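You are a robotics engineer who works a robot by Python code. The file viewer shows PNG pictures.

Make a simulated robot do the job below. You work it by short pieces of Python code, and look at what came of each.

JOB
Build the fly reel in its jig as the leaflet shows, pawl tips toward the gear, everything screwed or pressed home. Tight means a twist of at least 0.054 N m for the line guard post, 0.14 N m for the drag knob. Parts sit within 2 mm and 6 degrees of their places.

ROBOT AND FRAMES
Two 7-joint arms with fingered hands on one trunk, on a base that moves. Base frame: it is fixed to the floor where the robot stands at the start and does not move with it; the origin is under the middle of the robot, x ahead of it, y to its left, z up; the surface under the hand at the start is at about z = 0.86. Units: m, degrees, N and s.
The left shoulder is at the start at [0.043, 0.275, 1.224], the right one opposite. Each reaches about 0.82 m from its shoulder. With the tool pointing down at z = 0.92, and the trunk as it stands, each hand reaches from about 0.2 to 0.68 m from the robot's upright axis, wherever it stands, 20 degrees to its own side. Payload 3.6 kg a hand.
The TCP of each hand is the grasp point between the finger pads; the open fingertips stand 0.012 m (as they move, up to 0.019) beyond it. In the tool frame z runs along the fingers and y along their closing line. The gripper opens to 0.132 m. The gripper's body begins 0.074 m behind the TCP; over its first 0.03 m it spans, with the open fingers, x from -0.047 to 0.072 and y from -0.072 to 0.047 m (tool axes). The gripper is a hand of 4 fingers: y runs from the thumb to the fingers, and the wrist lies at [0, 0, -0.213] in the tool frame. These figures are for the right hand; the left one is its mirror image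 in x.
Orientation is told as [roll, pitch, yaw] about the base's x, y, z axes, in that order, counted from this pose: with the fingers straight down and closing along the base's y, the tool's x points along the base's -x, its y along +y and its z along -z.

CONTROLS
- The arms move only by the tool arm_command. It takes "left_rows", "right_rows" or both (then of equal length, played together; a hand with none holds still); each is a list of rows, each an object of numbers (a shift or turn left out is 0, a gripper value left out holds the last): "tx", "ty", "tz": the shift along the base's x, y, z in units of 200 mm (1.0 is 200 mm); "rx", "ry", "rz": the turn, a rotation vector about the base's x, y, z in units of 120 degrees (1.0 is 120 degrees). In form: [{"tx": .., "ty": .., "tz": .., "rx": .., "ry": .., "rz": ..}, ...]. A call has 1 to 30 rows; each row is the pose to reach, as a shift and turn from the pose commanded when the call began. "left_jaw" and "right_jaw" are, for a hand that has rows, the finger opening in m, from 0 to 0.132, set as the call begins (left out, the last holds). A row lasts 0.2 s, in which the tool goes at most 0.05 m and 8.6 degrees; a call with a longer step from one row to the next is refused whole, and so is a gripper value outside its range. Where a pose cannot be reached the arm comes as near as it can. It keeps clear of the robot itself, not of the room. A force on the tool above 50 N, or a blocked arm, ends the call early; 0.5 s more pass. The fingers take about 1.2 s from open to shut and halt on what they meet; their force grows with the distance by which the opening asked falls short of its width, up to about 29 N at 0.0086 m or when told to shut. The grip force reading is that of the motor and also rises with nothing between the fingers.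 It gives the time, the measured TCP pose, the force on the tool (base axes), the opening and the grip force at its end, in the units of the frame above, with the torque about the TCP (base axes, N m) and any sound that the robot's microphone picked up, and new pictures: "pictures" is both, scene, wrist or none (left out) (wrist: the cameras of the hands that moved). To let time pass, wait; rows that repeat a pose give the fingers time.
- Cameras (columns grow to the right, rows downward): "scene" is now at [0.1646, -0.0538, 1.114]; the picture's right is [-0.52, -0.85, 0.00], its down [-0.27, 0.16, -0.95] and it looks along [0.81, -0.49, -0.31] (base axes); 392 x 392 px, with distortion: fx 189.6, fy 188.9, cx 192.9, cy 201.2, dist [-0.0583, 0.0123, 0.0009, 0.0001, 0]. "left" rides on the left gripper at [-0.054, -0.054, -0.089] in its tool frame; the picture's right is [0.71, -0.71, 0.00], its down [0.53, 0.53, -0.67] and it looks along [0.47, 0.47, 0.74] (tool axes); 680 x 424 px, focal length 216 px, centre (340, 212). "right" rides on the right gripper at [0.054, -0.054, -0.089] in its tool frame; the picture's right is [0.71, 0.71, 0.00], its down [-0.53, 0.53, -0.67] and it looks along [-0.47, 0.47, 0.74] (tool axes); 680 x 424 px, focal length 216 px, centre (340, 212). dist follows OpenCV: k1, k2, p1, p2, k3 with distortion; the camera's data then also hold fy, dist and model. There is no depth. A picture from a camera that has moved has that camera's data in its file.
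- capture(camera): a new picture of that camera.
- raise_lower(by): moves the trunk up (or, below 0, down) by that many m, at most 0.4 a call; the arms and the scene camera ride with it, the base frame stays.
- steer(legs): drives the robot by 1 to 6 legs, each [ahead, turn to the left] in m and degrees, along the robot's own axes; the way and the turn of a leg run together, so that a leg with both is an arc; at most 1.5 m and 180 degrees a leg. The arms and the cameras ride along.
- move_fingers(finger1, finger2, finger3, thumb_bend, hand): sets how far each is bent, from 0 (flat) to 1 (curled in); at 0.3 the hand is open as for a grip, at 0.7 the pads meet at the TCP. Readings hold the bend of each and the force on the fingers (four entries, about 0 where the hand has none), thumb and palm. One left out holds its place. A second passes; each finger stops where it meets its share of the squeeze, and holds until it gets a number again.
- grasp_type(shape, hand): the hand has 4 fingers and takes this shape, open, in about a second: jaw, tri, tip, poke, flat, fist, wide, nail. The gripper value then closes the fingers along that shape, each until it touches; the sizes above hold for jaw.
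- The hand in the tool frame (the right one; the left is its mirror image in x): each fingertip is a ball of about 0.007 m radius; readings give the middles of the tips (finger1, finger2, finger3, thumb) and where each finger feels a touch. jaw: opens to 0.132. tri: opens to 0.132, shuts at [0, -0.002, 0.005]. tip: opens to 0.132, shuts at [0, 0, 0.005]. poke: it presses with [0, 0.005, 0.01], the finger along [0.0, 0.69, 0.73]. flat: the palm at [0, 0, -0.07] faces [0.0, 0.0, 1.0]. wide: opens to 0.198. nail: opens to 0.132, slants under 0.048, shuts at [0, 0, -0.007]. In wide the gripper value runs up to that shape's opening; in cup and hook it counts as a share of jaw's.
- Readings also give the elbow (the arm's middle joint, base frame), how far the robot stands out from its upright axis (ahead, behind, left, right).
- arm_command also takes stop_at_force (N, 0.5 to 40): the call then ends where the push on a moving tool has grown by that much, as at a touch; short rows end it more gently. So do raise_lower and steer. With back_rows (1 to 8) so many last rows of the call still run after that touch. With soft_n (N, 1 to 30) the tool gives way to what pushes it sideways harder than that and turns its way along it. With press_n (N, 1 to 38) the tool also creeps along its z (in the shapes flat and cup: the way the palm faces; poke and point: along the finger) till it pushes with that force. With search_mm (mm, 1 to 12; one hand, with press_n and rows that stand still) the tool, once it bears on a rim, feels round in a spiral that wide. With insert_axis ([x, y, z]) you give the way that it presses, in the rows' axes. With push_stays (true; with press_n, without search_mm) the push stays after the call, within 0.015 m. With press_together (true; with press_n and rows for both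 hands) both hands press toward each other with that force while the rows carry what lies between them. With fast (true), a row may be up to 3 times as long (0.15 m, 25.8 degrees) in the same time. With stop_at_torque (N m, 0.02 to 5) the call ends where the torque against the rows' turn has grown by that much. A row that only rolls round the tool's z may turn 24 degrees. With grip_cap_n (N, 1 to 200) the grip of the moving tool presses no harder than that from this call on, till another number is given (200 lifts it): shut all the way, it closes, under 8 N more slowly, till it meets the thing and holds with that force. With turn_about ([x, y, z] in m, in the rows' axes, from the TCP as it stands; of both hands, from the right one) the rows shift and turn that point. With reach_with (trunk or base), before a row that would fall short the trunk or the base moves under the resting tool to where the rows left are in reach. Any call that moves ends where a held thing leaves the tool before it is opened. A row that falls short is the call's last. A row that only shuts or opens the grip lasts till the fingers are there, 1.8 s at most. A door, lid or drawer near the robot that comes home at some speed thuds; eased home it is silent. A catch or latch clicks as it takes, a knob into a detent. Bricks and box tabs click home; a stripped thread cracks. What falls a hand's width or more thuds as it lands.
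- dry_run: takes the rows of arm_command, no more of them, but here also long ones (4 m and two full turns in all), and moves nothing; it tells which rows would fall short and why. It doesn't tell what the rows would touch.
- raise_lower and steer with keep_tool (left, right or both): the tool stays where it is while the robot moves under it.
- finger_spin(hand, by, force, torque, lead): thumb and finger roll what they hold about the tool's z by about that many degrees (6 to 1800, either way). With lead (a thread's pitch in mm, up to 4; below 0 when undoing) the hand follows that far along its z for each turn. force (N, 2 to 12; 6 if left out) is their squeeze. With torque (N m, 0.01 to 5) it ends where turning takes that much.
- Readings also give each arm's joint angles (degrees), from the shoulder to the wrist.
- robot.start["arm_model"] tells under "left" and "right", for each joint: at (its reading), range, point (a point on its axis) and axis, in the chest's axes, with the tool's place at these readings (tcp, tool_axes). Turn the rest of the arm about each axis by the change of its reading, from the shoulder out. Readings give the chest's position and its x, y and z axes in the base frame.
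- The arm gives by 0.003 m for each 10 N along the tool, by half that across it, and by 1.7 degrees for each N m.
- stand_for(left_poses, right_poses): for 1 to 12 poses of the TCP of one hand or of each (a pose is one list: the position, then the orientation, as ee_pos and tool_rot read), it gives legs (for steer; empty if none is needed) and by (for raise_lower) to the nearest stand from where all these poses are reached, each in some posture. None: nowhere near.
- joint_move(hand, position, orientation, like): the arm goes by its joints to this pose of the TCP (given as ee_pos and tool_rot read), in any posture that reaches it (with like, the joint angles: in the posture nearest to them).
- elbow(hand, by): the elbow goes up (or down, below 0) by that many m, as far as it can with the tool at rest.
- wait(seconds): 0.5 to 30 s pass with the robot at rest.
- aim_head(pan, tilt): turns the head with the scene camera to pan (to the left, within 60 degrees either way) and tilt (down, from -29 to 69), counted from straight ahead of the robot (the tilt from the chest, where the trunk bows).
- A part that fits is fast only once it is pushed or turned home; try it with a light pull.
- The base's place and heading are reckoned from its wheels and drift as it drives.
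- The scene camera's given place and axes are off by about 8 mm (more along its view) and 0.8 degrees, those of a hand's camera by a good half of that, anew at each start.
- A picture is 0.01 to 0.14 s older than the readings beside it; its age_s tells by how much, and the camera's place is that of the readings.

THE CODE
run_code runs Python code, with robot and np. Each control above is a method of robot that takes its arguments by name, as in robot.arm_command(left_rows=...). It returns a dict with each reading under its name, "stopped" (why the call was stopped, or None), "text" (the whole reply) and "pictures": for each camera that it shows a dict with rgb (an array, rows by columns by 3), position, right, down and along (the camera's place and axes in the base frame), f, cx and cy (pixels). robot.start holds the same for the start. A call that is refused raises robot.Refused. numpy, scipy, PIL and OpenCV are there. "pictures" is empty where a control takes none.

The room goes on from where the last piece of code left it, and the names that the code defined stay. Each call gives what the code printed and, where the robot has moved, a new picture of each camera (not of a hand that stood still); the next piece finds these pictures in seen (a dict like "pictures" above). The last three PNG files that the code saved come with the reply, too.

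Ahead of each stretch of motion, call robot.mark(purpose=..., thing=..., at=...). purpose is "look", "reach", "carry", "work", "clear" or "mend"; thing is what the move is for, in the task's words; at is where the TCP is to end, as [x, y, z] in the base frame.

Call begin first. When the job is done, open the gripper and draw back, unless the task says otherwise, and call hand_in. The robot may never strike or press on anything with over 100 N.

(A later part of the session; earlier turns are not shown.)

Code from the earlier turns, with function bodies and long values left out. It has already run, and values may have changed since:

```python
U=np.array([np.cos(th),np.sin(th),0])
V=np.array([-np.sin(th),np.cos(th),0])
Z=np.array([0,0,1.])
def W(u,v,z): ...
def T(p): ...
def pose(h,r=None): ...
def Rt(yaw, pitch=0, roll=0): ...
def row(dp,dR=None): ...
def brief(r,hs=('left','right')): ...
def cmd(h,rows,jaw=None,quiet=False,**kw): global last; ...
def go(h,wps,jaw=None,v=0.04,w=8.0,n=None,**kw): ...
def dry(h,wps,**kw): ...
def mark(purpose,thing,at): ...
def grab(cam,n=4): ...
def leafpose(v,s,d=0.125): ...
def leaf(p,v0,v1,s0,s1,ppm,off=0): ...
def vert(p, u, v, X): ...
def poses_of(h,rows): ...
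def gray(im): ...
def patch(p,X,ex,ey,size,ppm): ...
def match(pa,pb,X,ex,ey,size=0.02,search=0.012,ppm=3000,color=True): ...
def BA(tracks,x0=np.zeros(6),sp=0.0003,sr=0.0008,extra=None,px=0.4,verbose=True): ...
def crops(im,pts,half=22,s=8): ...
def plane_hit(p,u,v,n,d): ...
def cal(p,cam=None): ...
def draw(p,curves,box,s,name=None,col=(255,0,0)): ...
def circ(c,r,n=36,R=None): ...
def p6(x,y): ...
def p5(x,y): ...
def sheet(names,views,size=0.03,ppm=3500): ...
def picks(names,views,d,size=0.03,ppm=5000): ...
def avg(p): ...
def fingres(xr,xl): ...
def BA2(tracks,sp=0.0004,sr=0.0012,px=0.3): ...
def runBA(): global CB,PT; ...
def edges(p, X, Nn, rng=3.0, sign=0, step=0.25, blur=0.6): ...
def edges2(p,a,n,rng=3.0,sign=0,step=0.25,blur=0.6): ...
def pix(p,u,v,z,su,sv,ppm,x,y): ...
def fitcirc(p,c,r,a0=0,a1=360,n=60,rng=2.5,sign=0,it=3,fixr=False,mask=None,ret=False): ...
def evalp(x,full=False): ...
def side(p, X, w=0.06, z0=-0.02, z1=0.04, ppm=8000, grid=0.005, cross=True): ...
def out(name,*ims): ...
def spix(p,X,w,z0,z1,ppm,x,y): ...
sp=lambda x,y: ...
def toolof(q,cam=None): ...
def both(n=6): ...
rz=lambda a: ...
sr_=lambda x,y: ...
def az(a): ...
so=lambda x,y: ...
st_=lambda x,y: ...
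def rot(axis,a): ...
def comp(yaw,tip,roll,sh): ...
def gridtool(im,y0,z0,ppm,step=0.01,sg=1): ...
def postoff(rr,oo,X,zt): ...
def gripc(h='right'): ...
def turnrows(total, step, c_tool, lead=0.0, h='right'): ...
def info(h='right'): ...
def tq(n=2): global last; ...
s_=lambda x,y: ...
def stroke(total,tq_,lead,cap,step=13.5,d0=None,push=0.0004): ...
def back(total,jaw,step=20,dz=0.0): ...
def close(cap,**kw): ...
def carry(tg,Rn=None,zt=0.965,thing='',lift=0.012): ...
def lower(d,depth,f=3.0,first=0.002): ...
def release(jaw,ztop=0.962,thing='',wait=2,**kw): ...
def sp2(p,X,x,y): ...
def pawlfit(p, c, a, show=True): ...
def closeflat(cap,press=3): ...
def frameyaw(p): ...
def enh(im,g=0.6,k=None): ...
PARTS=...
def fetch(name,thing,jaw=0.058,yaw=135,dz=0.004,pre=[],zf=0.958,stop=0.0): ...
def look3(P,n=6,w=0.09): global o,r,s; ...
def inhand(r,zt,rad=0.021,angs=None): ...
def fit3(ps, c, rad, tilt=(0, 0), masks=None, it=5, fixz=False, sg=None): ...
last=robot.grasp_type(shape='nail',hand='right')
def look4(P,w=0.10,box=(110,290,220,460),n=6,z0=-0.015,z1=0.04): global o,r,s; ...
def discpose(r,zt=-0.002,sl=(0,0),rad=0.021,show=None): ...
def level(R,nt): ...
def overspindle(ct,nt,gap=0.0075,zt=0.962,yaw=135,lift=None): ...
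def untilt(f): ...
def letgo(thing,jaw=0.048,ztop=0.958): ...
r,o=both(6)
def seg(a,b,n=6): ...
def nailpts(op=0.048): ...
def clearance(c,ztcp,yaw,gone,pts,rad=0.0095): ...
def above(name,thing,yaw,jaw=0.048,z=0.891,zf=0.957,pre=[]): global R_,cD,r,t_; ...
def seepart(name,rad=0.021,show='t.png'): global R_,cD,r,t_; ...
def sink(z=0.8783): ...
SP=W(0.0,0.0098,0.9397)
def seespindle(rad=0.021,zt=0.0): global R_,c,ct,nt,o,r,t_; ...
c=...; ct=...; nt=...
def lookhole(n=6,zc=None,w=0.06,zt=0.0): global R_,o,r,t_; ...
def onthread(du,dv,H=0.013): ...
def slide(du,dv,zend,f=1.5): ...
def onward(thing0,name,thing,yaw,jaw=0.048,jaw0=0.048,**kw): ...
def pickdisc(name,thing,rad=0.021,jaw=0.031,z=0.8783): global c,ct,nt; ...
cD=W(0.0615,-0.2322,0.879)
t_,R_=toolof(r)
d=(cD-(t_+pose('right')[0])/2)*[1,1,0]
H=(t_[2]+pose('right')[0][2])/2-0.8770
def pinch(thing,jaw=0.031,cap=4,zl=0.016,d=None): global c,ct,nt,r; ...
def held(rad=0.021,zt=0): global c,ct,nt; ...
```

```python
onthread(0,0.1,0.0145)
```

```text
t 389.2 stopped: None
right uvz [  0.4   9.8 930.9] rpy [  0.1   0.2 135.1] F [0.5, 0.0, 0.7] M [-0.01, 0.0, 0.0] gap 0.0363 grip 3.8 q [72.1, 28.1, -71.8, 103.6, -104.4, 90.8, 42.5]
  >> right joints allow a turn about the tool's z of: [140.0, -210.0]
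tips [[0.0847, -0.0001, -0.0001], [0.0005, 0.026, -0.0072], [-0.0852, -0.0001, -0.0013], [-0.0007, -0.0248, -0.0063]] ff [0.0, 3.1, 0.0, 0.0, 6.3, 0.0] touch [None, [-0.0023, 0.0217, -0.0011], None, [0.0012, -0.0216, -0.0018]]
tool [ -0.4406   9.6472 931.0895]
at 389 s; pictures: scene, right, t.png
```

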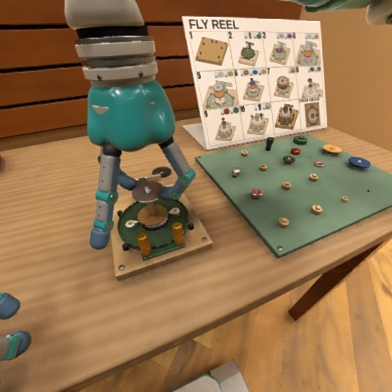

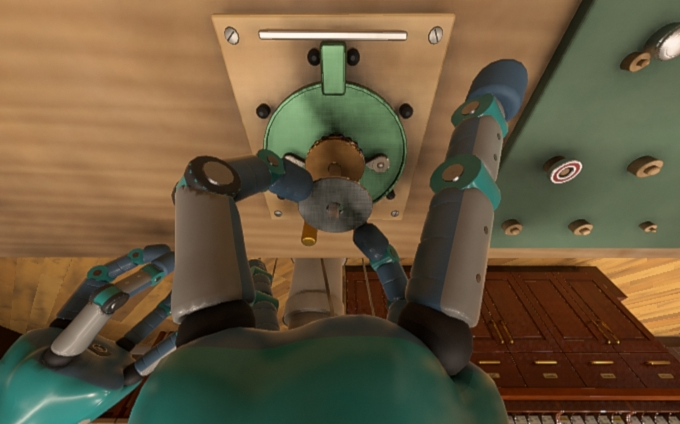

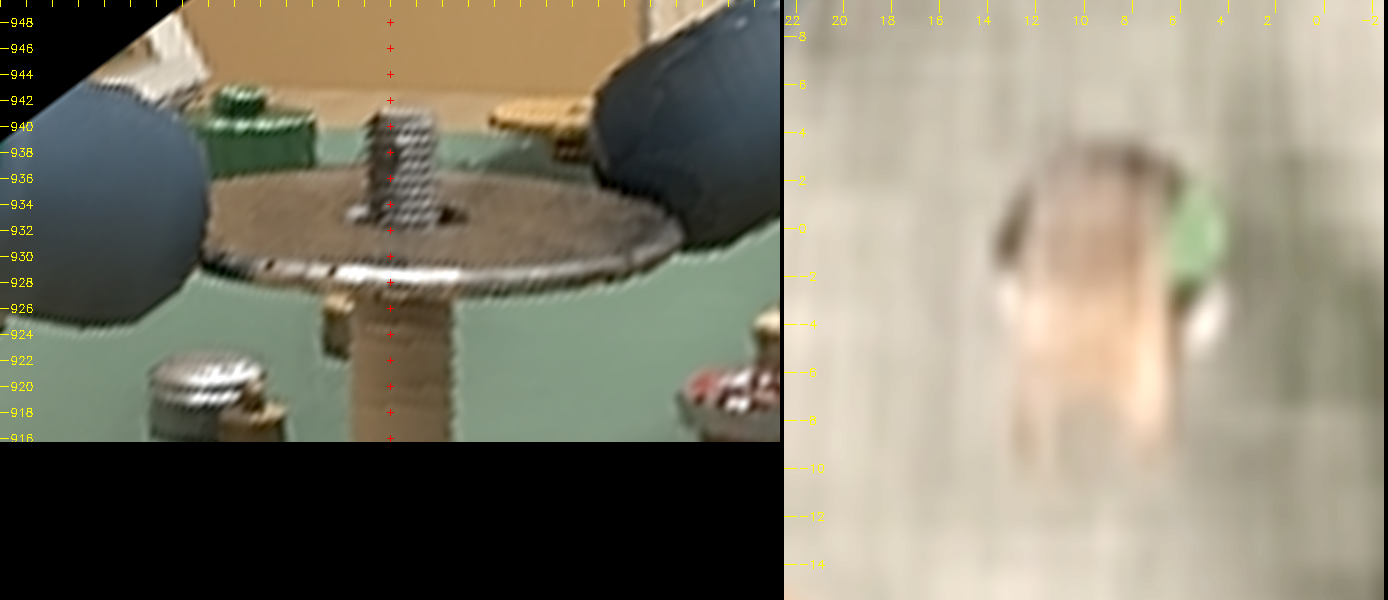

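```python
slide(0.15,0.5,0.8905)
o=cal(grab('left',6)); out('u.png',enh(side(o,W(0,0.01,0.885),w=0.1,z0=-0.02,z1=0.03,ppm=9000,grid=0.002,cross=False),0.8))
if last['stopped'] is None:
    onward('second steel washer','corkC','third cork washer',147); seepart('corkC')
    o=cal(grab('left',6)); out('v.png',enh(side(o,W(0,0.01,0.885),w=0.1,z0=-0.02,z1=0.02,ppm=9000,grid=0.002,cross=False),0.8))
```

```text
t 392.2 stopped: None
right uvz [  0.5  10.3 891.5] rpy [  0.2   0.2 135.1] F [0.1, -0.5, -0.9] M [-0.01, 0.0, -0.04] gap 0.0362 grip 4.2 q [69.0, 26.6, -75.0, 100.8, -108.4, 87.4, 41.2]
  >> right joints allow a turn about the tool's z of: [140.0, -210.0]
tips [[0.0847, -0.0001, -0.0001], [0.0005, 0.026, -0.0072], [-0.0852, -0.0001, -0.0013], [-0.0007, -0.0248, -0.0063]] ff [0.1, 3.3, 0.0, 0.0, 6.7, 0.1] touch [None, [-0.0023, 0.0224, -0.0017], None, [0.001, -0.0218, -0.0014]]
t 394.1 stopped: None
right uvz [ -0.   10.1 897.5] rpy [  0.1   0.1 135.1] F [-0.2, -0.3, -0.3] M [-0.01, -0.02, 0.03] gap 0.0491 grip 0.1 q [69.4, 27.0, -74.5, 101.5, -107.9, 87.9, 41.6]
  >> right joints allow a turn about the tool's z of: [140.0, -210.0]
tips [[0.0914, 0.0001, -0.0058], [0.0, 0.0313, -0.0064], [-0.0939, -0.0008, -0.0067], [-0.0005, -0.03, -0.0061]] ff [0.0, 0.0, 0.0, 0.1, 0.0, 0.0] touch None
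t 397.7 stopped: None
right uvz [  64.5 -436.4  891.2] rpy [ -0.1  -0.  146.6] F [-0.2, -0.1, -0.2] M [0.01, -0.03, -0.03] gap 0.0491 grip 0.1 q [49.0, 78.1, -63.6, 87.6, -92.3, 71.8, -36.8]
  >> right joints allow a turn about the tool's z of: [210.0, -130.0]
tips [[0.0918, -0.0003, -0.0054], [0.0, 0.0313, -0.0064], [-0.0939, -0.0008, -0.0067], [-0.0005, -0.03, -0.0061]] ff [0.0, 0.0, 0.1, 0.0, 0.1, 0.0] touch None
part [  63.7086 -436.4704  879.7   ] r 21.06 res 0.1 tool [  64.0427 -435.9821  891.2332] d [ -0.3341  -0.4883 -11.5332]
at 398 s; pictures: scene, right, u.png, t.png, v.png
```

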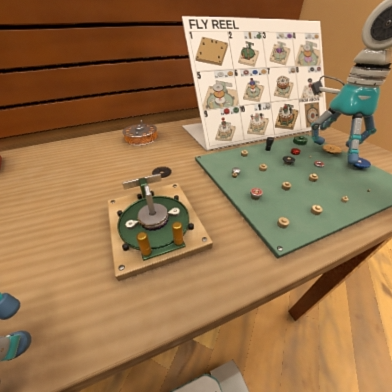

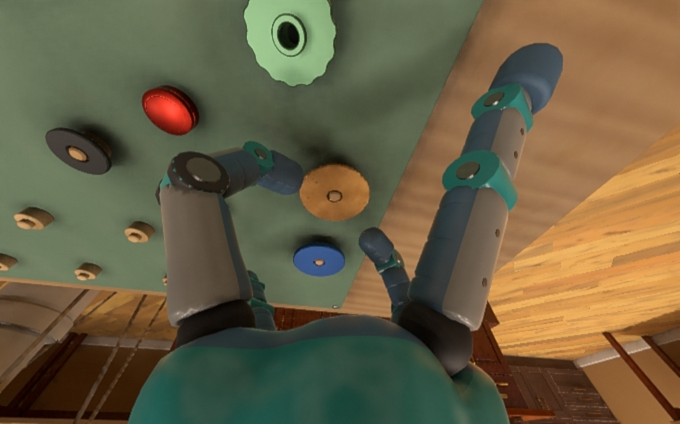

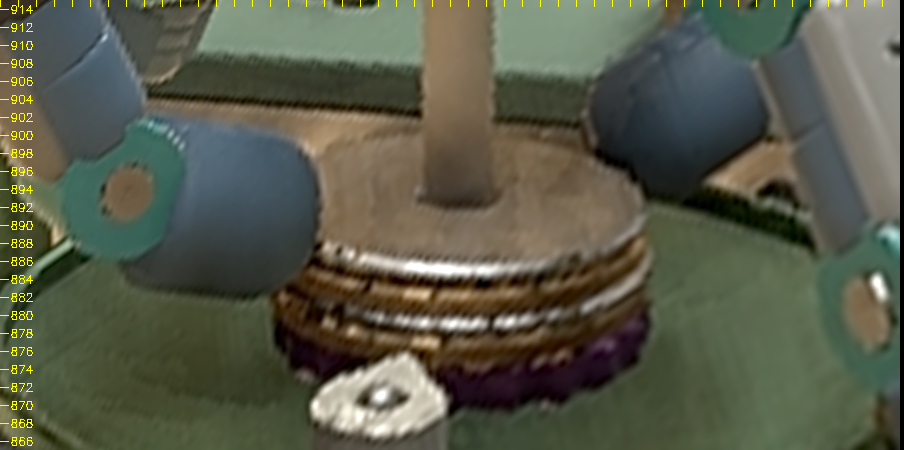

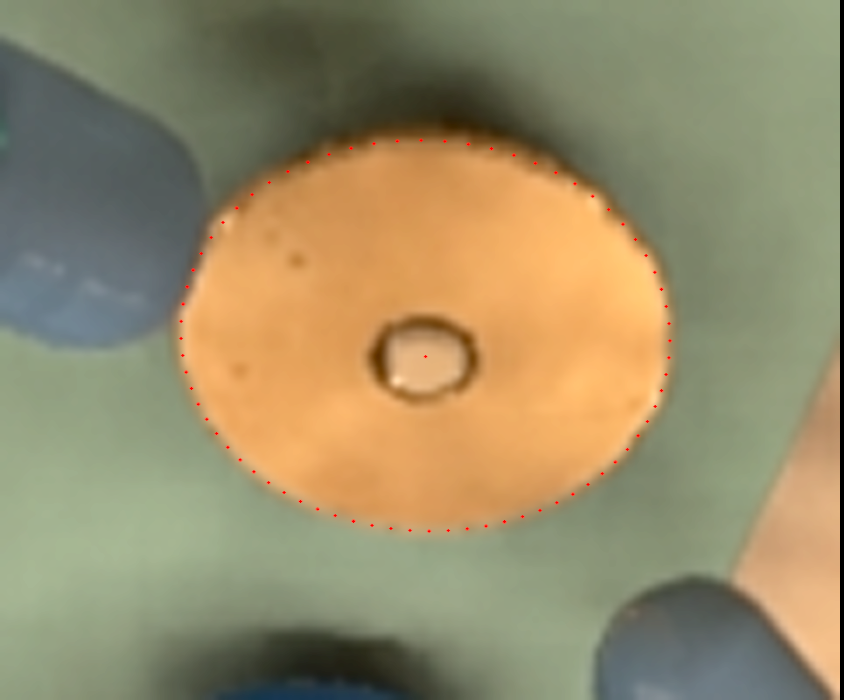

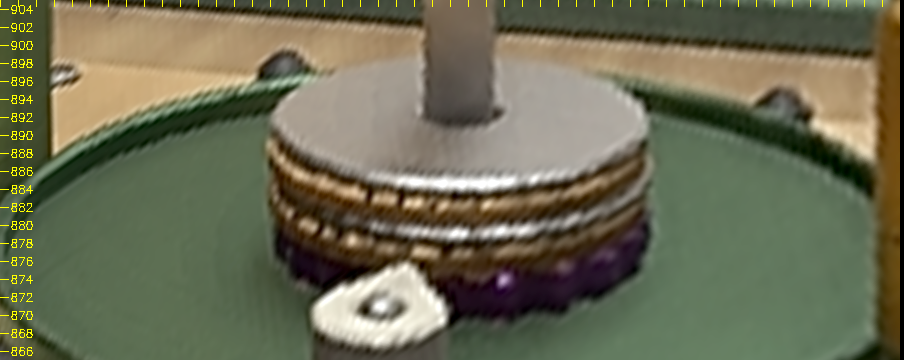

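```python
VIEWS=[r]
def pickdisc(name,thing,rad=0.021,jaw=0.031,z=0.8777):
    sink(z); seepart(name,rad); dd=cD-t_; zz=(t_[2]+pose('right')[0][2])/2; VIEWS.append(r)
    if np.linalg.norm(dd[:2])>0.003 or zz<z-0.002: return False
    d=dd*[0.85,0.85,0]
    if zz>z+0.001: d=d+(z-zz)*Z
    pinch(thing,jaw,d=d); VIEWS.append(r)
    return held(rad)
if pickdisc('corkC','third cork washer'):
    overspindle(ct*[0.7,0.7,0],np.array([0,0,-1.]),gap=0.0072); seespindle(zt=-0.0005)
```

```text
t 398.7 stopped: None
right uvz [  61.8 -436.3  876.5] rpy [  0.    0.  146.6] F [-0.6, 0.1, -0.6] M [-0.03, 0.0, 0.02] gap 0.0491 grip 0.0 q [47.9, 77.1, -64.1, 86.7, -93.1, 70.4, -36.9]
  >> right joints allow a turn about the tool's z of: [210.0, -130.0]
tips [[0.0918, -0.0003, -0.0054], [0.0, 0.0313, -0.0064], [-0.0939, -0.0008, -0.0067], [-0.0005, -0.03, -0.0061]] ff [0.1, 0.0, 0.0, 0.0, 0.0, 0.1] touch None
part [  63.1662 -436.1124  879.7   ] r 21.06 res 0.05 tool [  61.9575 -436.6303  876.672 ] d [1.2087 0.518  3.028 ]
t 400.2 stopped: None
right uvz [  62.3 -435.8  877.4] rpy [ -0.1   0.1 146.6] F [1.4, 0.2, 1.8] M [0.0, -0.01, -0.01] gap 0.038 grip 4.3 q [47.9, 77.2, -64.0, 86.8, -93.1, 70.4, -36.9]
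  >> right joints allow a turn about the tool's z of: [210.0, -130.0]
tips [[0.0881, -0.0005, -0.0033], [0.0001, 0.0251, -0.0071], [-0.0839, -0.0004, -0.0001], [0.0002, -0.0249, -0.0076]] ff [0.0, 3.0, 0.1, 0.1, 4.6, 0.1] touch [None, [-0.001, 0.0208, -0.0022], None, [0.0006, -0.0213, -0.003]]
t 401.4 stopped: None
right uvz [  62.1 -437.2  893. ] rpy [ -0.1   0.1 146.6] F [0.0, -0.1, 0.0] M [0.04, -0.02, 0.02] gap 0.0374 grip 4.0 q [50.7, 79.3, -65.7, 88.3, -91.1, 71.2, -36.7]
  >> right joints allow a turn about the tool's z of: [210.0, -130.0]
tips [[0.0831, -0.0004, 0.0], [0.0001, 0.0251, -0.0071], [-0.0825, 0.0001, -0.0001], [0.0002, -0.0249, -0.0076]] ff [0.0, 3.2, 0.0, 0.0, 4.1, 0.1] touch [None, [-0.0024, 0.0226, -0.0012], None, [0.001, -0.0211, -0.0028]]
centre [  62.8212 -438.5806  894.7538] tilt 2.1 high az 120 res 0.13
in tool [ 1.3834  0.1862 -1.4081] normal [ 0.034  0.015 -0.999]
every row is in reach
t 405.3 stopped: None
right uvz [ -0.9  11.1 947.8] rpy [  0.3  -0.2 135.5] F [0.1, -0.1, 0.6] M [0.01, 0.0, 0.01] gap 0.0377 grip 3.9 q [74.1, 28.6, -70.8, 103.9, -101.9, 91.6, 42.5]
  >> right joints allow a turn about the tool's z of: [140.0, -210.0]
tips [[0.0831, -0.0004, 0.0], [0.0001, 0.0251, -0.0071], [-0.0825, 0.0001, -0.0001], [0.0002, -0.0249, -0.0076]] ff [0.0, 2.9, 0.1, 0.0, 4.8, 0.0] touch [None, [-0.0021, 0.0221, -0.0011], None, [0.0012, -0.0209, -0.003]]
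tool [ -0.4219  10.9279 947.9097]
centre [ -0.1583   9.5129 948.3645] tilt 2.8 high az 110 res 0.13
in tool [ 1.179   0.826  -0.4545] normal [ 0.041  0.025 -0.999]
at 405 s; pictures: scene, right, t.png
```

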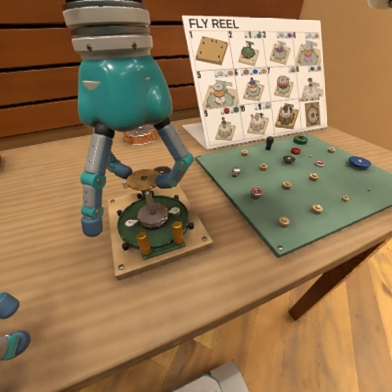

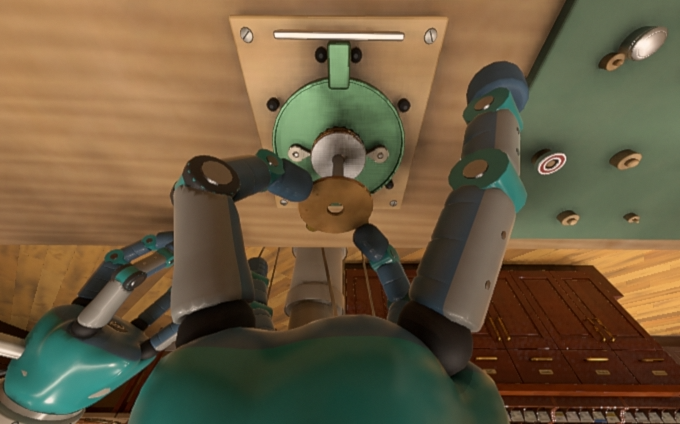

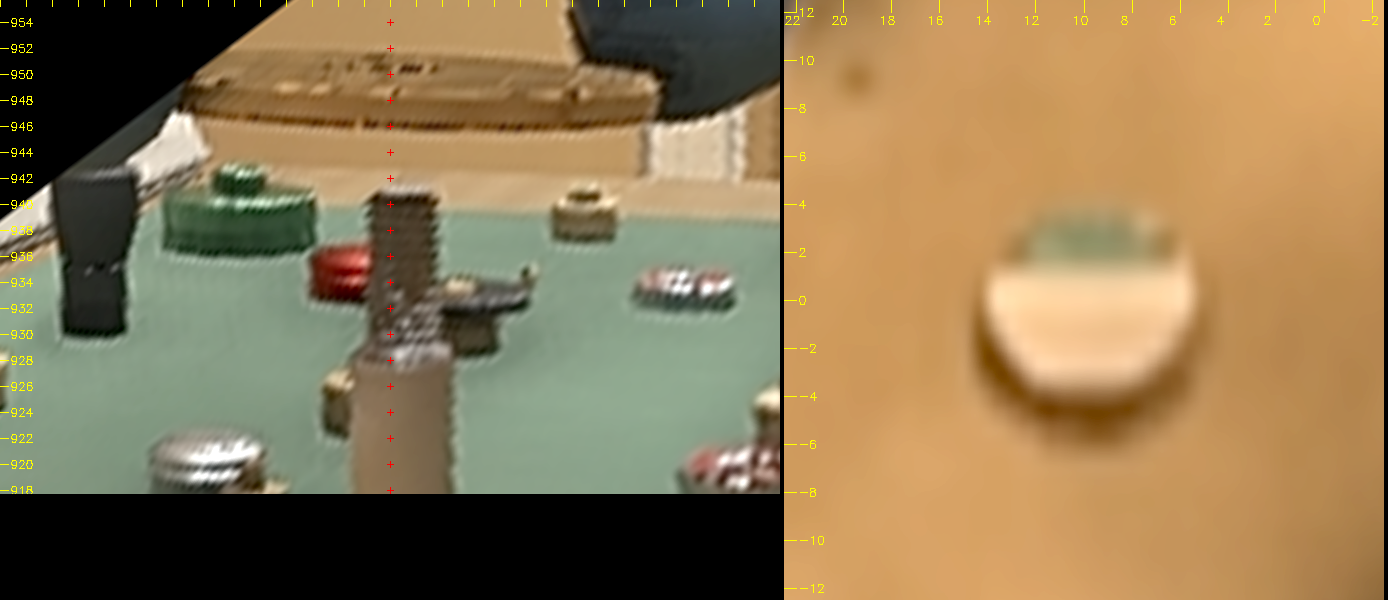

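```python
def framec(r,z=0.8795,rad=0.0505):
    c_,r_,e_=fitcirc(r,W(-0.0005,0.0096,z),rad,a0=np.r_[14:62:2,-100:-14:2],sign=0,rng=2.0,it=4)
    print('rim',T(c_)*1000,round(r_*1000,2),round(e_,2)); return c_
cf=framec(r); dv=float(np.clip((T(cf)[1]-0.0097)*1000,-1,1)); du=-(1.6+0.24*dv)/0.97; print(du,dv)
onthread(du*0.9,dv,0.0168)
```

```text
rim [ -0.5629   9.0866 879.5   ] 50.72 0.16
-1.4977150200558818 -0.613401793940812
t 406.8 stopped: None
right uvz [  0.4  10.9 930.1] rpy [  0.3  -0.2 135.5] F [-0.1, -0.9, -0.1] M [-0.02, -0.02, -0.02] gap 0.0377 grip 4.3 q [72.6, 28.3, -72.2, 103.4, -103.8, 90.1, 42.1]
  >> right joints allow a turn about the tool's z of: [140.0, -210.0]
tips [[0.0831, -0.0004, 0.0], [0.0001, 0.0251, -0.0071], [-0.0825, 0.0001, -0.0001], [0.0002, -0.0249, -0.0076]] ff [0.0, 2.7, 0.0, 0.0, 4.6, 0.0] touch [None, [-0.0017, 0.0217, -0.0018], None, [0.0017, -0.0216, -0.0031]]
tool [  0.1454  10.5656 930.5207]
at 407 s; pictures: scene, right, t.png
```

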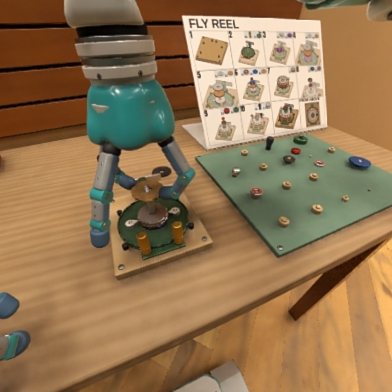

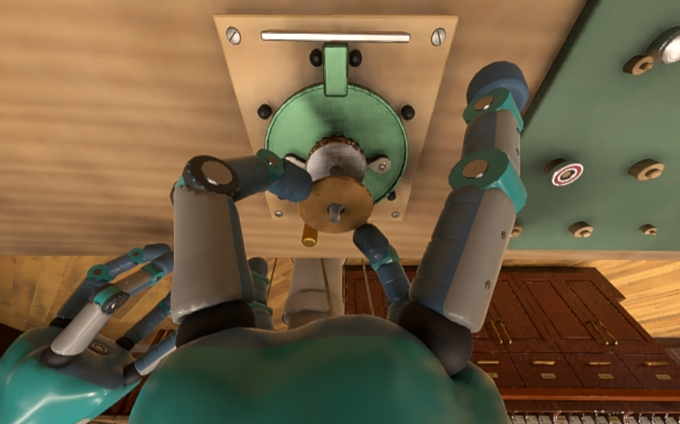

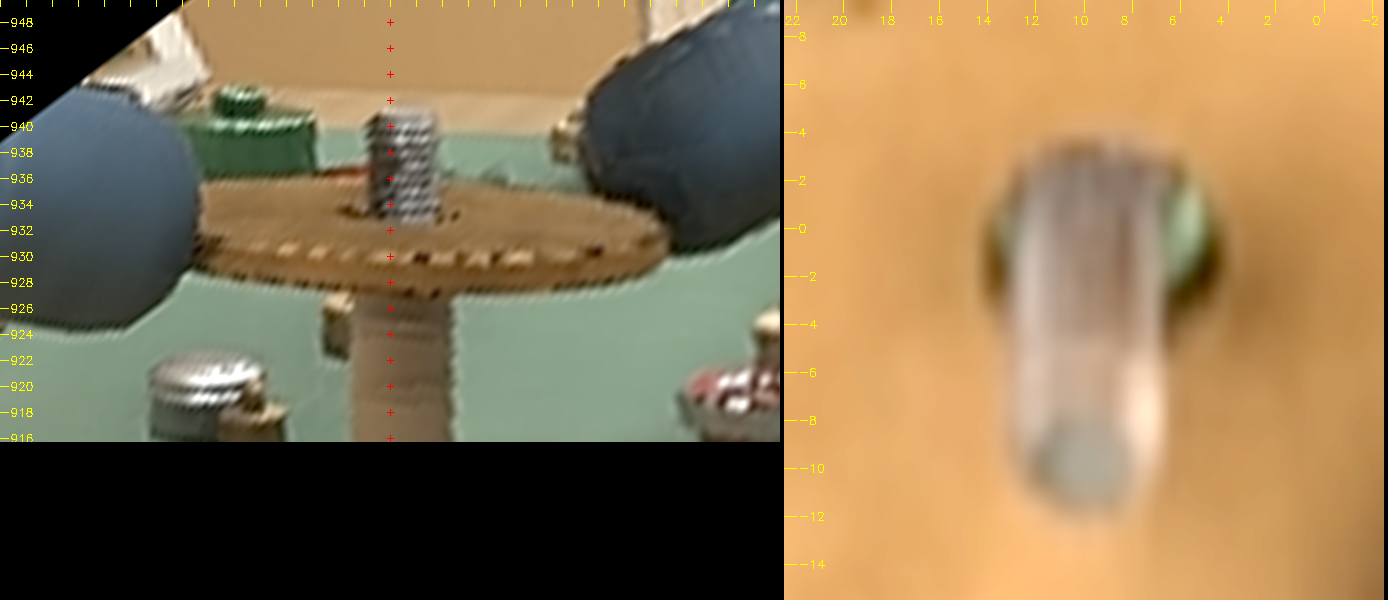

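```python
slide(-0.35,0.6,0.8925)
if last['stopped'] is None:
    onward('third cork washer','blue','blue drag disc',152); seepart('blue'); VIEWS.append(r)
o=cal(grab('left',6)); out('v.png',enh(side(o,W(0,0.01,0.885),w=0.1,z0=-0.02,z1=0.03,ppm=9000,grid=0.002,cross=False),0.8))
```

```text
t 410.1 stopped: stopped in row 12 (right hand): the force on the tool changed by as much as was asked; the commanded pose now lies on the row's line, as far along as the tool got
right uvz [ -2.   11.5 893.7] rpy [  0.3  -0.2 135.5] F [-0.6, -0.6, 0.7] M [-0.02, 0.02, -0.01] gap 0.0361 grip 4.5 q [69.6, 26.8, -75.2, 101.1, -107.6, 87.0, 41.2]
  >> right joints allow a turn about the tool's z of: [140.0, -210.0]
  >> stopped in row 12 (right hand): the force on the tool changed by as much as was asked; the commanded pose now lies on the row's line, as far along as the tool got
tips [[0.0831, -0.0004, 0.0], [0.0001, 0.0251, -0.0071], [-0.0825, 0.0001, -0.0001], [0.0002, -0.0232, -0.0069]] ff [0.0, 3.3, 0.0, 0.0, 3.1, 0.0] touch [None, [0.0, 0.0207, -0.001], None, [-0.0004, -0.0203, -0.0008]]
at 410 s; pictures: scene, right, v.png
```

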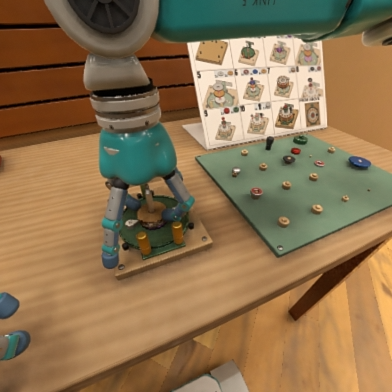

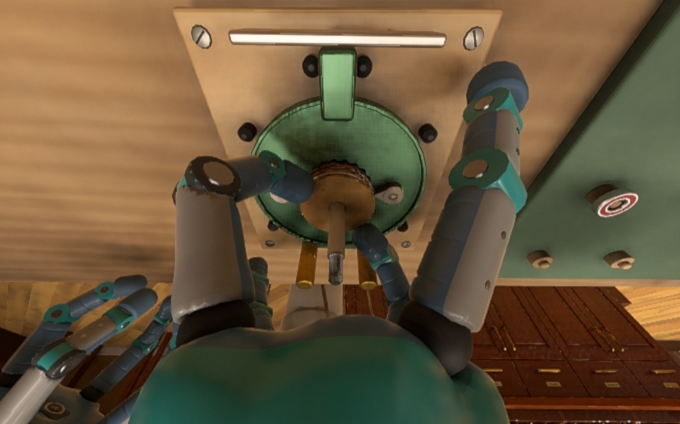

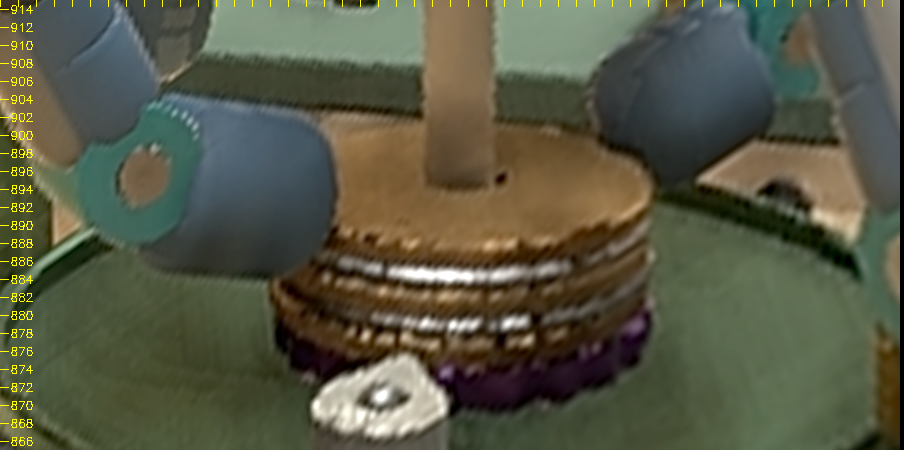

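```python
onward('third cork washer','blue','blue drag disc',152); seepart('blue'); VIEWS.append(r)
o=cal(grab('left',6)); out('v.png',enh(side(o,W(0,0.01,0.885),w=0.1,z0=-0.02,z1=0.03,ppm=9000,grid=0.002,cross=False),0.8))
```

```text
t 412.1 stopped: None
right uvz [ -0.7  11.3 898.8] rpy [  0.2  -0.2 135.5] F [1.0, 0.4, 0.6] M [0.01, -0.01, -0.01] gap 0.0487 grip 0.0 q [70.1, 27.0, -74.8, 101.3, -107.1, 87.4, 41.3]
  >> right joints allow a turn about the tool's z of: [140.0, -210.0]
tips [[0.0968, -0.0004, -0.0092], [0.0002, 0.0299, -0.0073], [-0.0954, 0.0002, -0.0097], [0.0007, -0.0306, -0.0071]] ff [0.0, 0.0, 0.1, 0.0, 0.0, 0.0] touch None
t 415.8 stopped: None
right uvz [  -5.6 -436.3  892.5] rpy [ -0.2  -0.2 151.5] F [1.3, 0.8, 0.5] M [-0.01, -0.02, -0.02] gap 0.0487 grip 0.2 q [43.1, 89.7, -64.7, 103.9, -91.8, 65.1, -36.3]
  >> right joints allow a turn about the tool's z of: [200.0, -130.0]
tips [[0.0968, -0.0004, -0.0092], [0.0002, 0.0299, -0.0073], [-0.0954, 0.0002, -0.0097], [0.0007, -0.0306, -0.0071]] ff [0.0, 0.1, 0.0, 0.0, 0.0, 0.0] touch None
part [  -5.4634 -437.4701  880.4   ] r 20.74 res 0.11 tool [  -5.935  -436.6863  892.3364] d [  0.4716  -0.7838 -11.9364]
at 416 s; pictures: scene, right, t.png, v.png
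```

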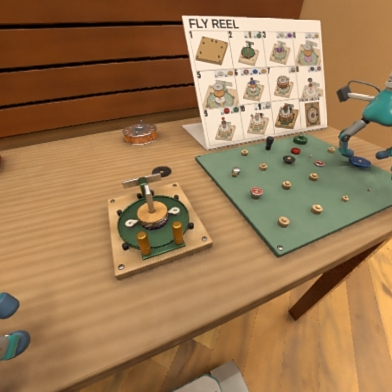

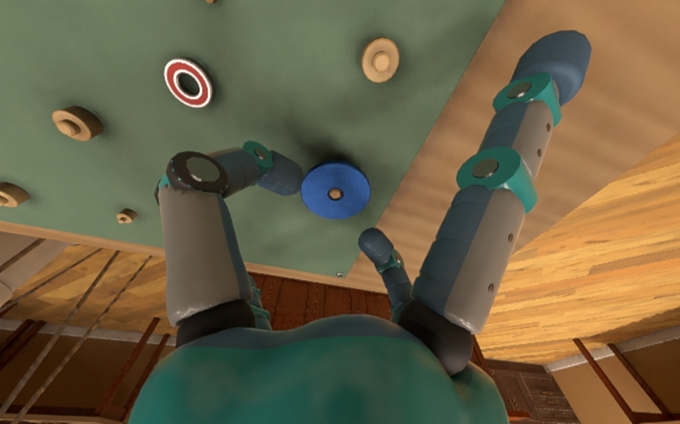

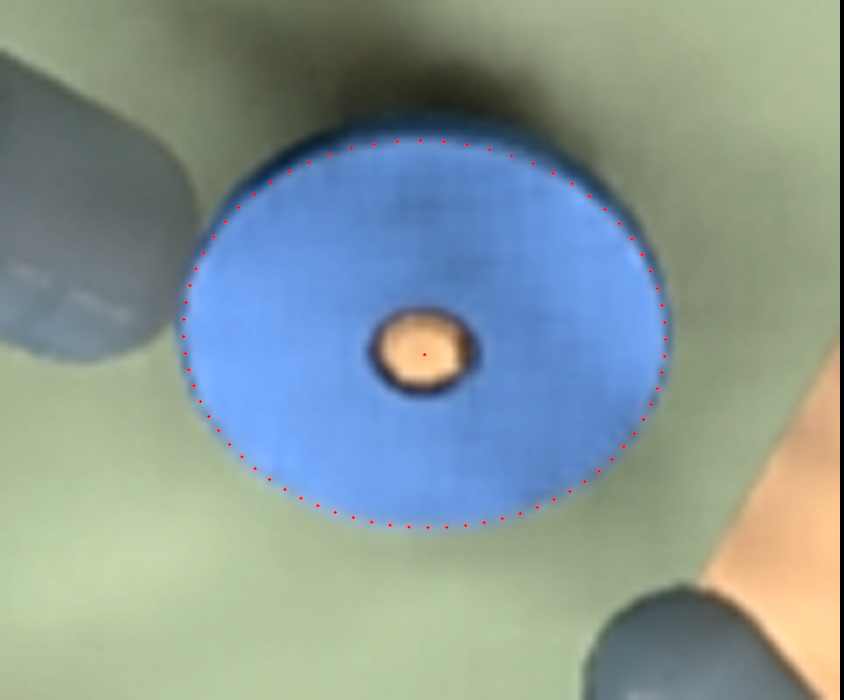

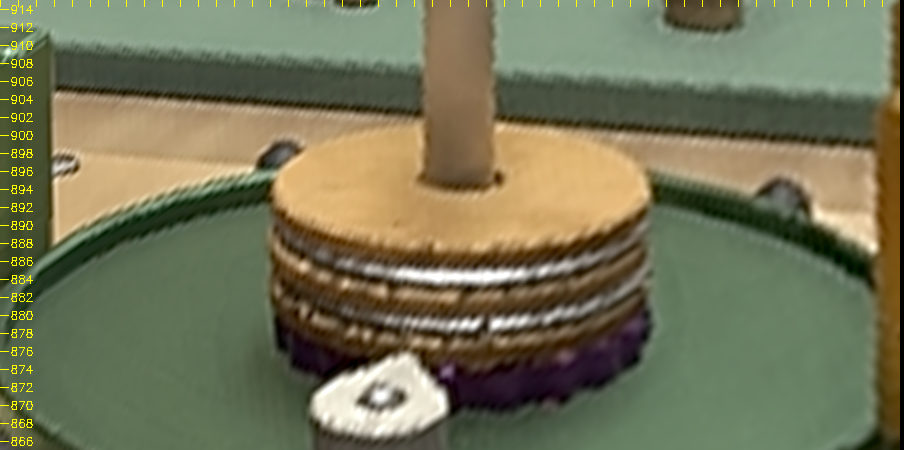

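```python
if pickdisc('blue','blue drag disc',z=0.878):
    overspindle(ct*[0.7,0.7,0],np.array([0,0,-1.]),gap=0.0068); seespindle(zt=-0.0015); cf=framec(r)
```

```text
t 416.7 stopped: None
right uvz [  -5.4 -437.   876.2] rpy [ -0.2  -0.2 151.5] F [0.9, 0.4, 0.2] M [-0.02, 0.02, 0.0] gap 0.0487 grip 0.1 q [43.0, 88.0, -67.0, 102.1, -92.9, 63.0, -36.5]
  >> right joints allow a turn about the tool's z of: [210.0, -130.0]
tips [[0.0968, -0.0004, -0.0092], [0.0002, 0.0299, -0.0073], [-0.0954, 0.0002, -0.0097], [0.0007, -0.0306, -0.0071]] ff [0.0, 0.0, 0.1, 0.0, 0.0, 0.1] touch None
part [  -4.4714 -436.3082  880.4   ] r 20.53 res 0.1 tool [  -4.838  -436.8418  876.2755] d [0.3666 0.5335 4.1245]
t 418.2 stopped: None
right uvz [  -4.9 -437.4  877.8] rpy [ -0.2  -0.2 151.5] F [1.3, 0.6, 1.6] M [0.03, 0.01, 0.0] gap 0.0375 grip 4.4 q [43.0, 88.1, -66.9, 102.2, -92.9, 63.1, -36.5]
  >> right joints allow a turn about the tool's z of: [210.0, -130.0]
tips [[0.087, 0.0003, -0.0016], [0.0003, 0.0253, -0.0071], [-0.0852, -0.0005, -0.0016], [-0.0002, -0.0258, -0.0073]] ff [0.0, 2.9, 0.1, 0.0, 3.4, 0.1] touch [None, [-0.002, 0.0211, -0.0034], None, [0.0008, -0.0215, -0.0034]]
t 419.4 stopped: None
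right uvz [  -5.2 -436.6  893.3] rpy [ -0.2  -0.2 151.5] F [0.1, -0.2, -0.7] M [-0.01, -0.03, 0.01] gap 0.0361 grip 4.3 q [43.9, 89.6, -66.1, 103.6, -91.8, 64.6, -36.4]
  >> right joints allow a turn about the tool's z of: [200.0, -130.0]
tips [[0.0834, 0.0001, 0.0], [0.0003, 0.0253, -0.0071], [-0.0832, 0.0005, 0.0005], [-0.0009, -0.0247, -0.0068]] ff [0.0, 3.1, 0.0, 0.0, 3.1, 0.0] touch [None, [-0.0018, 0.0207, -0.0009], None, [0.0018, -0.0207, -0.0006]]
centre [  -7.4496 -438.9122  891.855 ] tilt 1.5 high az 89 res 0.1
in tool [-1.089   2.619   1.9419] normal [ 0.011  0.021 -1.   ]
every row is in reach
t 423.5 stopped: None
right uvz [  2.7  11.4 946.4] rpy [  0.3   0.  135.7] F [-0.5, 0.8, 0.1] M [-0.03, 0.01, 0.02] gap 0.0359 grip 4.1 q [73.8, 28.5, -70.5, 103.6, -102.2, 92.0, 42.0]
  >> right joints allow a turn about the tool's z of: [140.0, -210.0]
tips [[0.0834, 0.0001, 0.0], [0.0003, 0.0253, -0.0071], [-0.0832, 0.0005, 0.0005], [-0.0009, -0.0247, -0.0068]] ff [0.1, 3.0, 0.0, 0.0, 2.8, 0.0] touch [None, [-0.0012, 0.0202, -0.0012], None, [0.0007, -0.0207, -0.0008]]
tool [  2.2166  11.1731 946.6512]
centre [  3.1091  10.1196 946.5632] tilt 2.5 high az 176 res 0.08
in tool [1.3748 0.1277 0.0883] normal [ 0.033 -0.024 -0.999]
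rim [  0.2665  10.324  879.5   ] 50.88 0.13
at 424 s; pictures: scene, right, t.png
```

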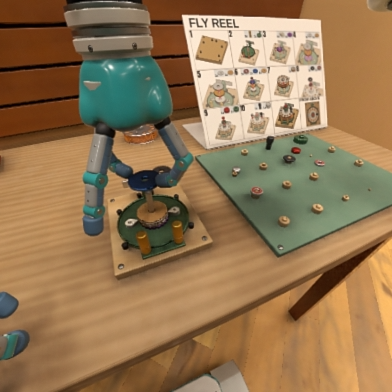

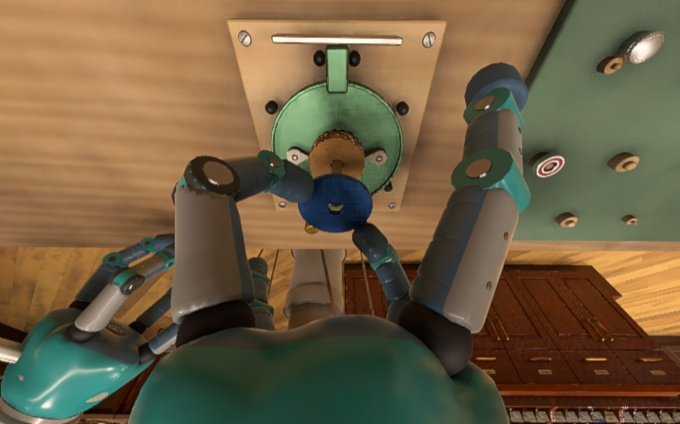

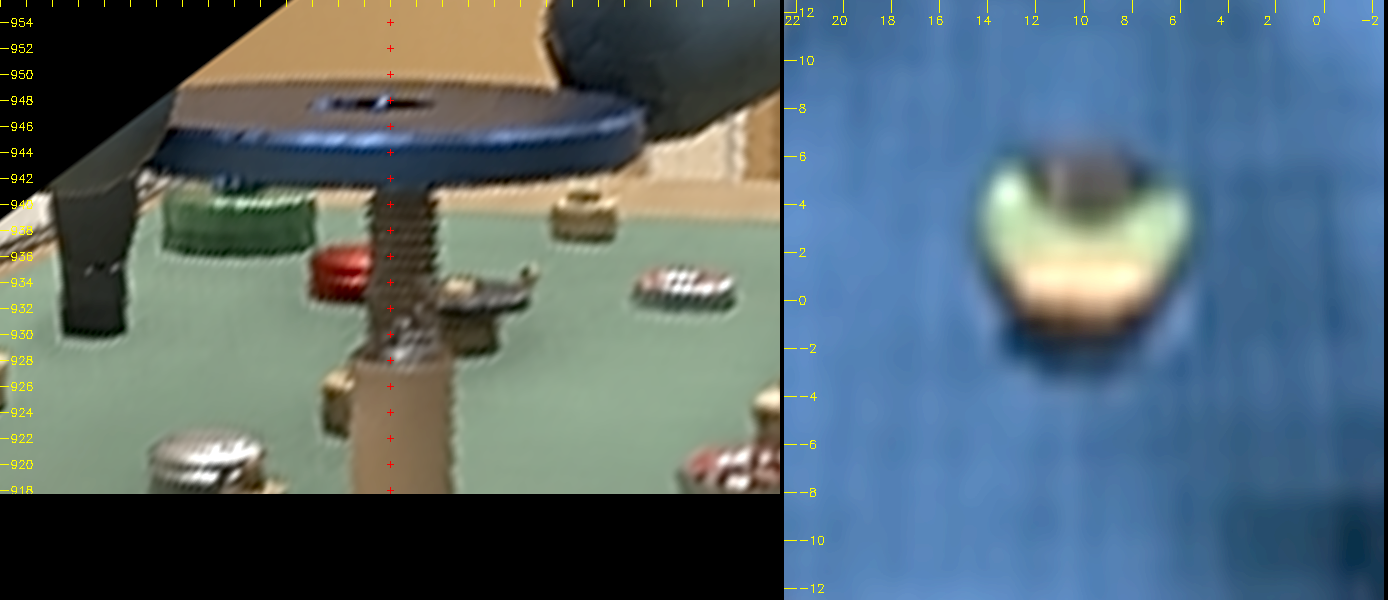

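```python
def onthread(du,dv,H=0.013,zt=0.0):
    d=du*1e-3*U+dv*1e-3*V
    cmd('right',([row(d*0.8)] if np.linalg.norm(d)>0.0018 else [])+[row(d-0.001*Z),row(d-0.004*Z),row(d-0.008*Z),row(d-(H-0.001)*Z),row(d-H*Z),row(d-H*Z)],stop_at_force=2.0); info(); lookhole(zt=zt)
onthread(-2.2,-0.3,0.0138)
```

```text
t 425.1 stopped: None
right uvz [  0.4   9.  932.7] rpy [  0.4   0.  135.7] F [0.1, 0.1, 1.1] M [0.03, -0.01, -0.01] gap 0.0359 grip 3.7 q [72.6, 28.3, -71.6, 103.6, -103.7, 90.9, 42.0]
  >> right joints allow a turn about the tool's z of: [140.0, -210.0]
tips [[0.0834, 0.0001, 0.0], [0.0003, 0.0253, -0.0071], [-0.0832, 0.0005, 0.0005], [-0.0009, -0.0247, -0.0068]] ff [0.1, 2.9, 0.1, 0.0, 2.9, 0.0] touch [None, [-0.0021, 0.0208, -0.0012], None, [0.0004, -0.0202, -0.001]]
tool [  0.0332   9.246  932.2623]
at 425 s; pictures: scene, right, t.png
```

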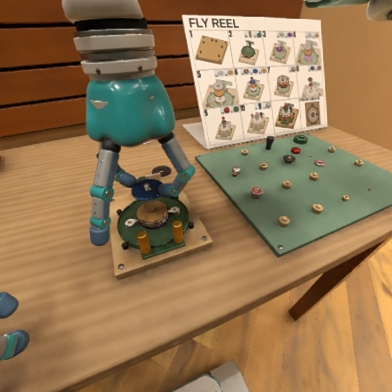

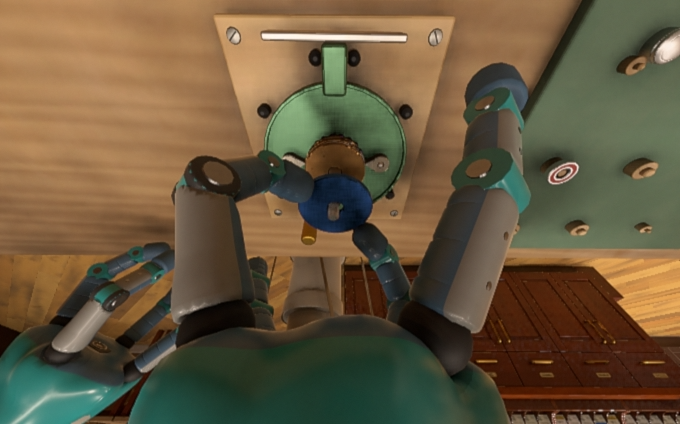

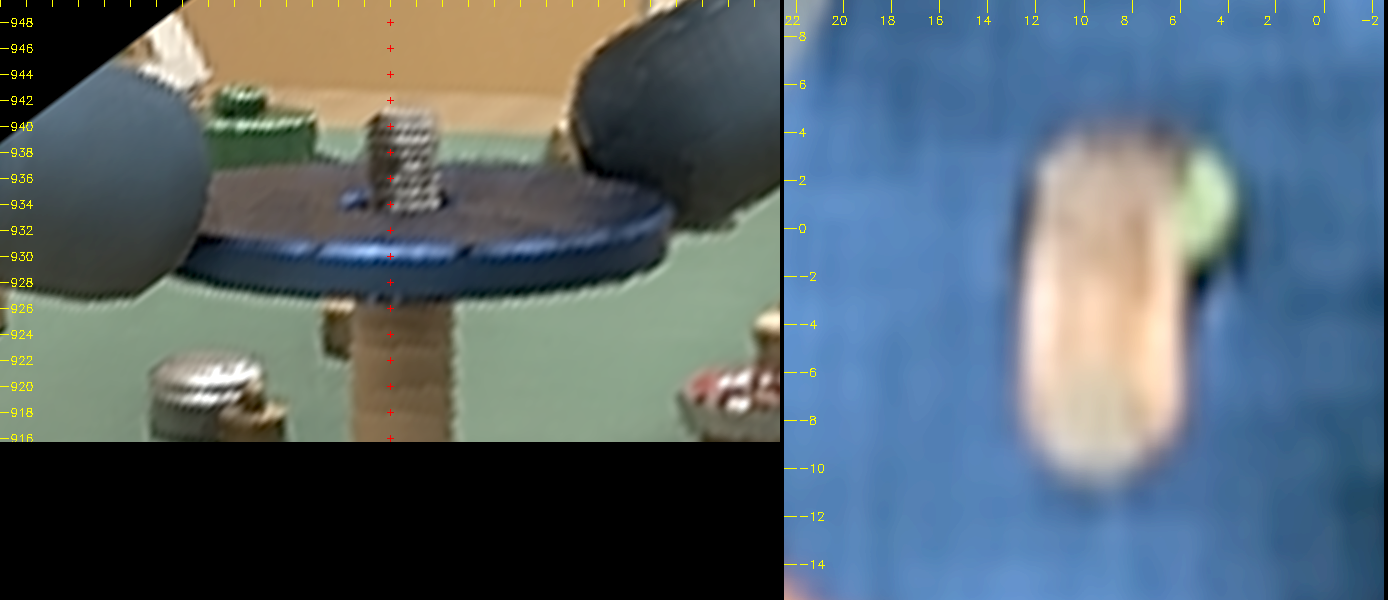

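```python
d=-0.0006*U+0.0009*V
cmd('right',[row(d-0.0003*Z),row(d-0.0006*Z)]); lookhole()
```

```text
t 425.6 stopped: None
right uvz [  0.4   9.3 932.3] rpy [  0.3   0.  135.7] F [0.0, -0.3, 0.0] M [0.03, -0.02, -0.01] gap 0.0359 grip 3.8 q [72.5, 28.2, -71.7, 103.5, -103.8, 90.9, 42.0]
  >> right joints allow a turn about the tool's z of: [140.0, -210.0]
tool [  0.6459   9.6439 932.4975]
at 426 s; pictures: scene, t.png
```

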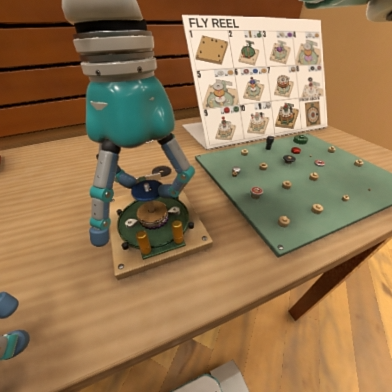

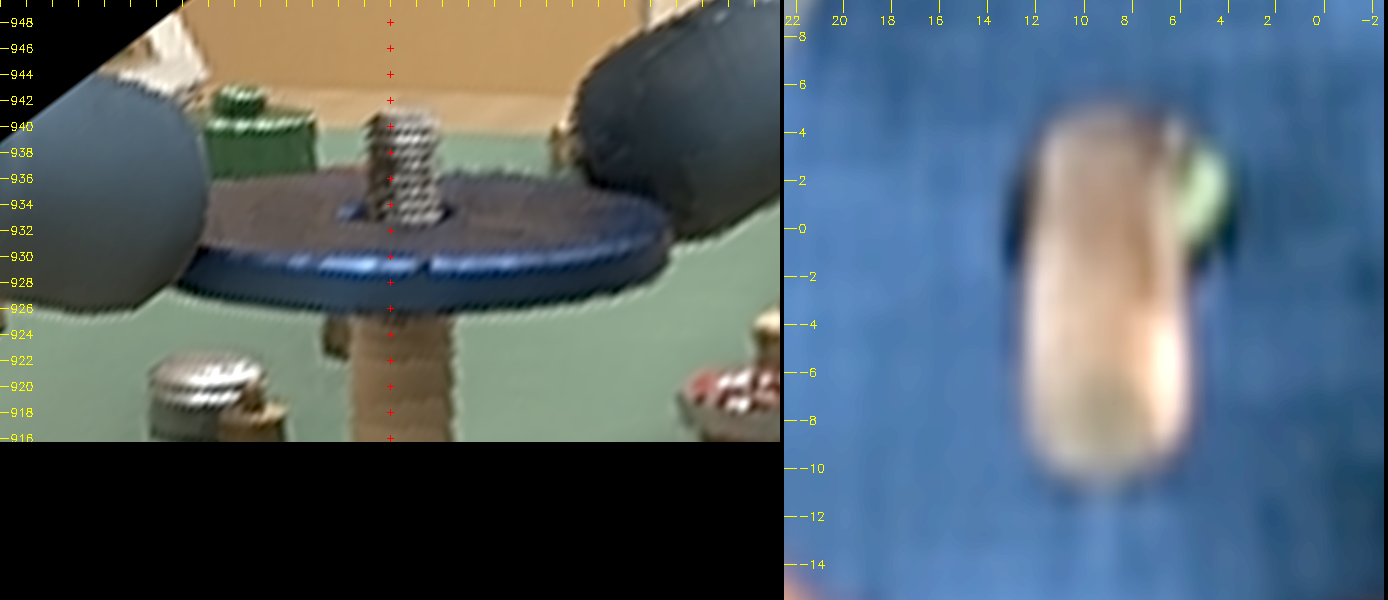

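```python
slide(-0.35,0.3,0.8965)
o=cal(grab('left',6)); out('v.png',enh(side(o,W(0,0.01,0.885),w=0.1,z0=-0.02,z1=0.05,ppm=9000,grid=0.002,cross=False),0.8))
```

```text
t 428.9 stopped: stopped in row 12 (right hand): the force on the tool changed by as much as was asked; the commanded pose now lies on the row's line, as far along as the tool got
right uvz [ -0.4  10.8 897.3] rpy [  0.3   0.  135.7] F [-0.7, 0.5, 2.3] M [0.01, -0.02, -0.02] gap 0.036 grip 3.8 q [69.7, 26.8, -74.5, 101.3, -107.4, 87.9, 41.1]
  >> right joints allow a turn about the tool's z of: [140.0, -210.0]
  >> stopped in row 12 (right hand): the force on the tool changed by as much as was asked; the commanded pose now lies on the row's line, as far along as the tool got
tips [[0.0834, 0.0001, 0.0], [0.0005, 0.0238, -0.0078], [-0.0832, 0.0005, 0.0005], [-0.0009, -0.0247, -0.0068]] ff [0.0, 3.3, 0.0, 0.0, 3.1, 0.0] touch [None, [-0.0006, 0.0204, -0.0014], None, [-0.0001, -0.02, -0.0024]]
at 430 s; pictures: scene, right, v.png
```

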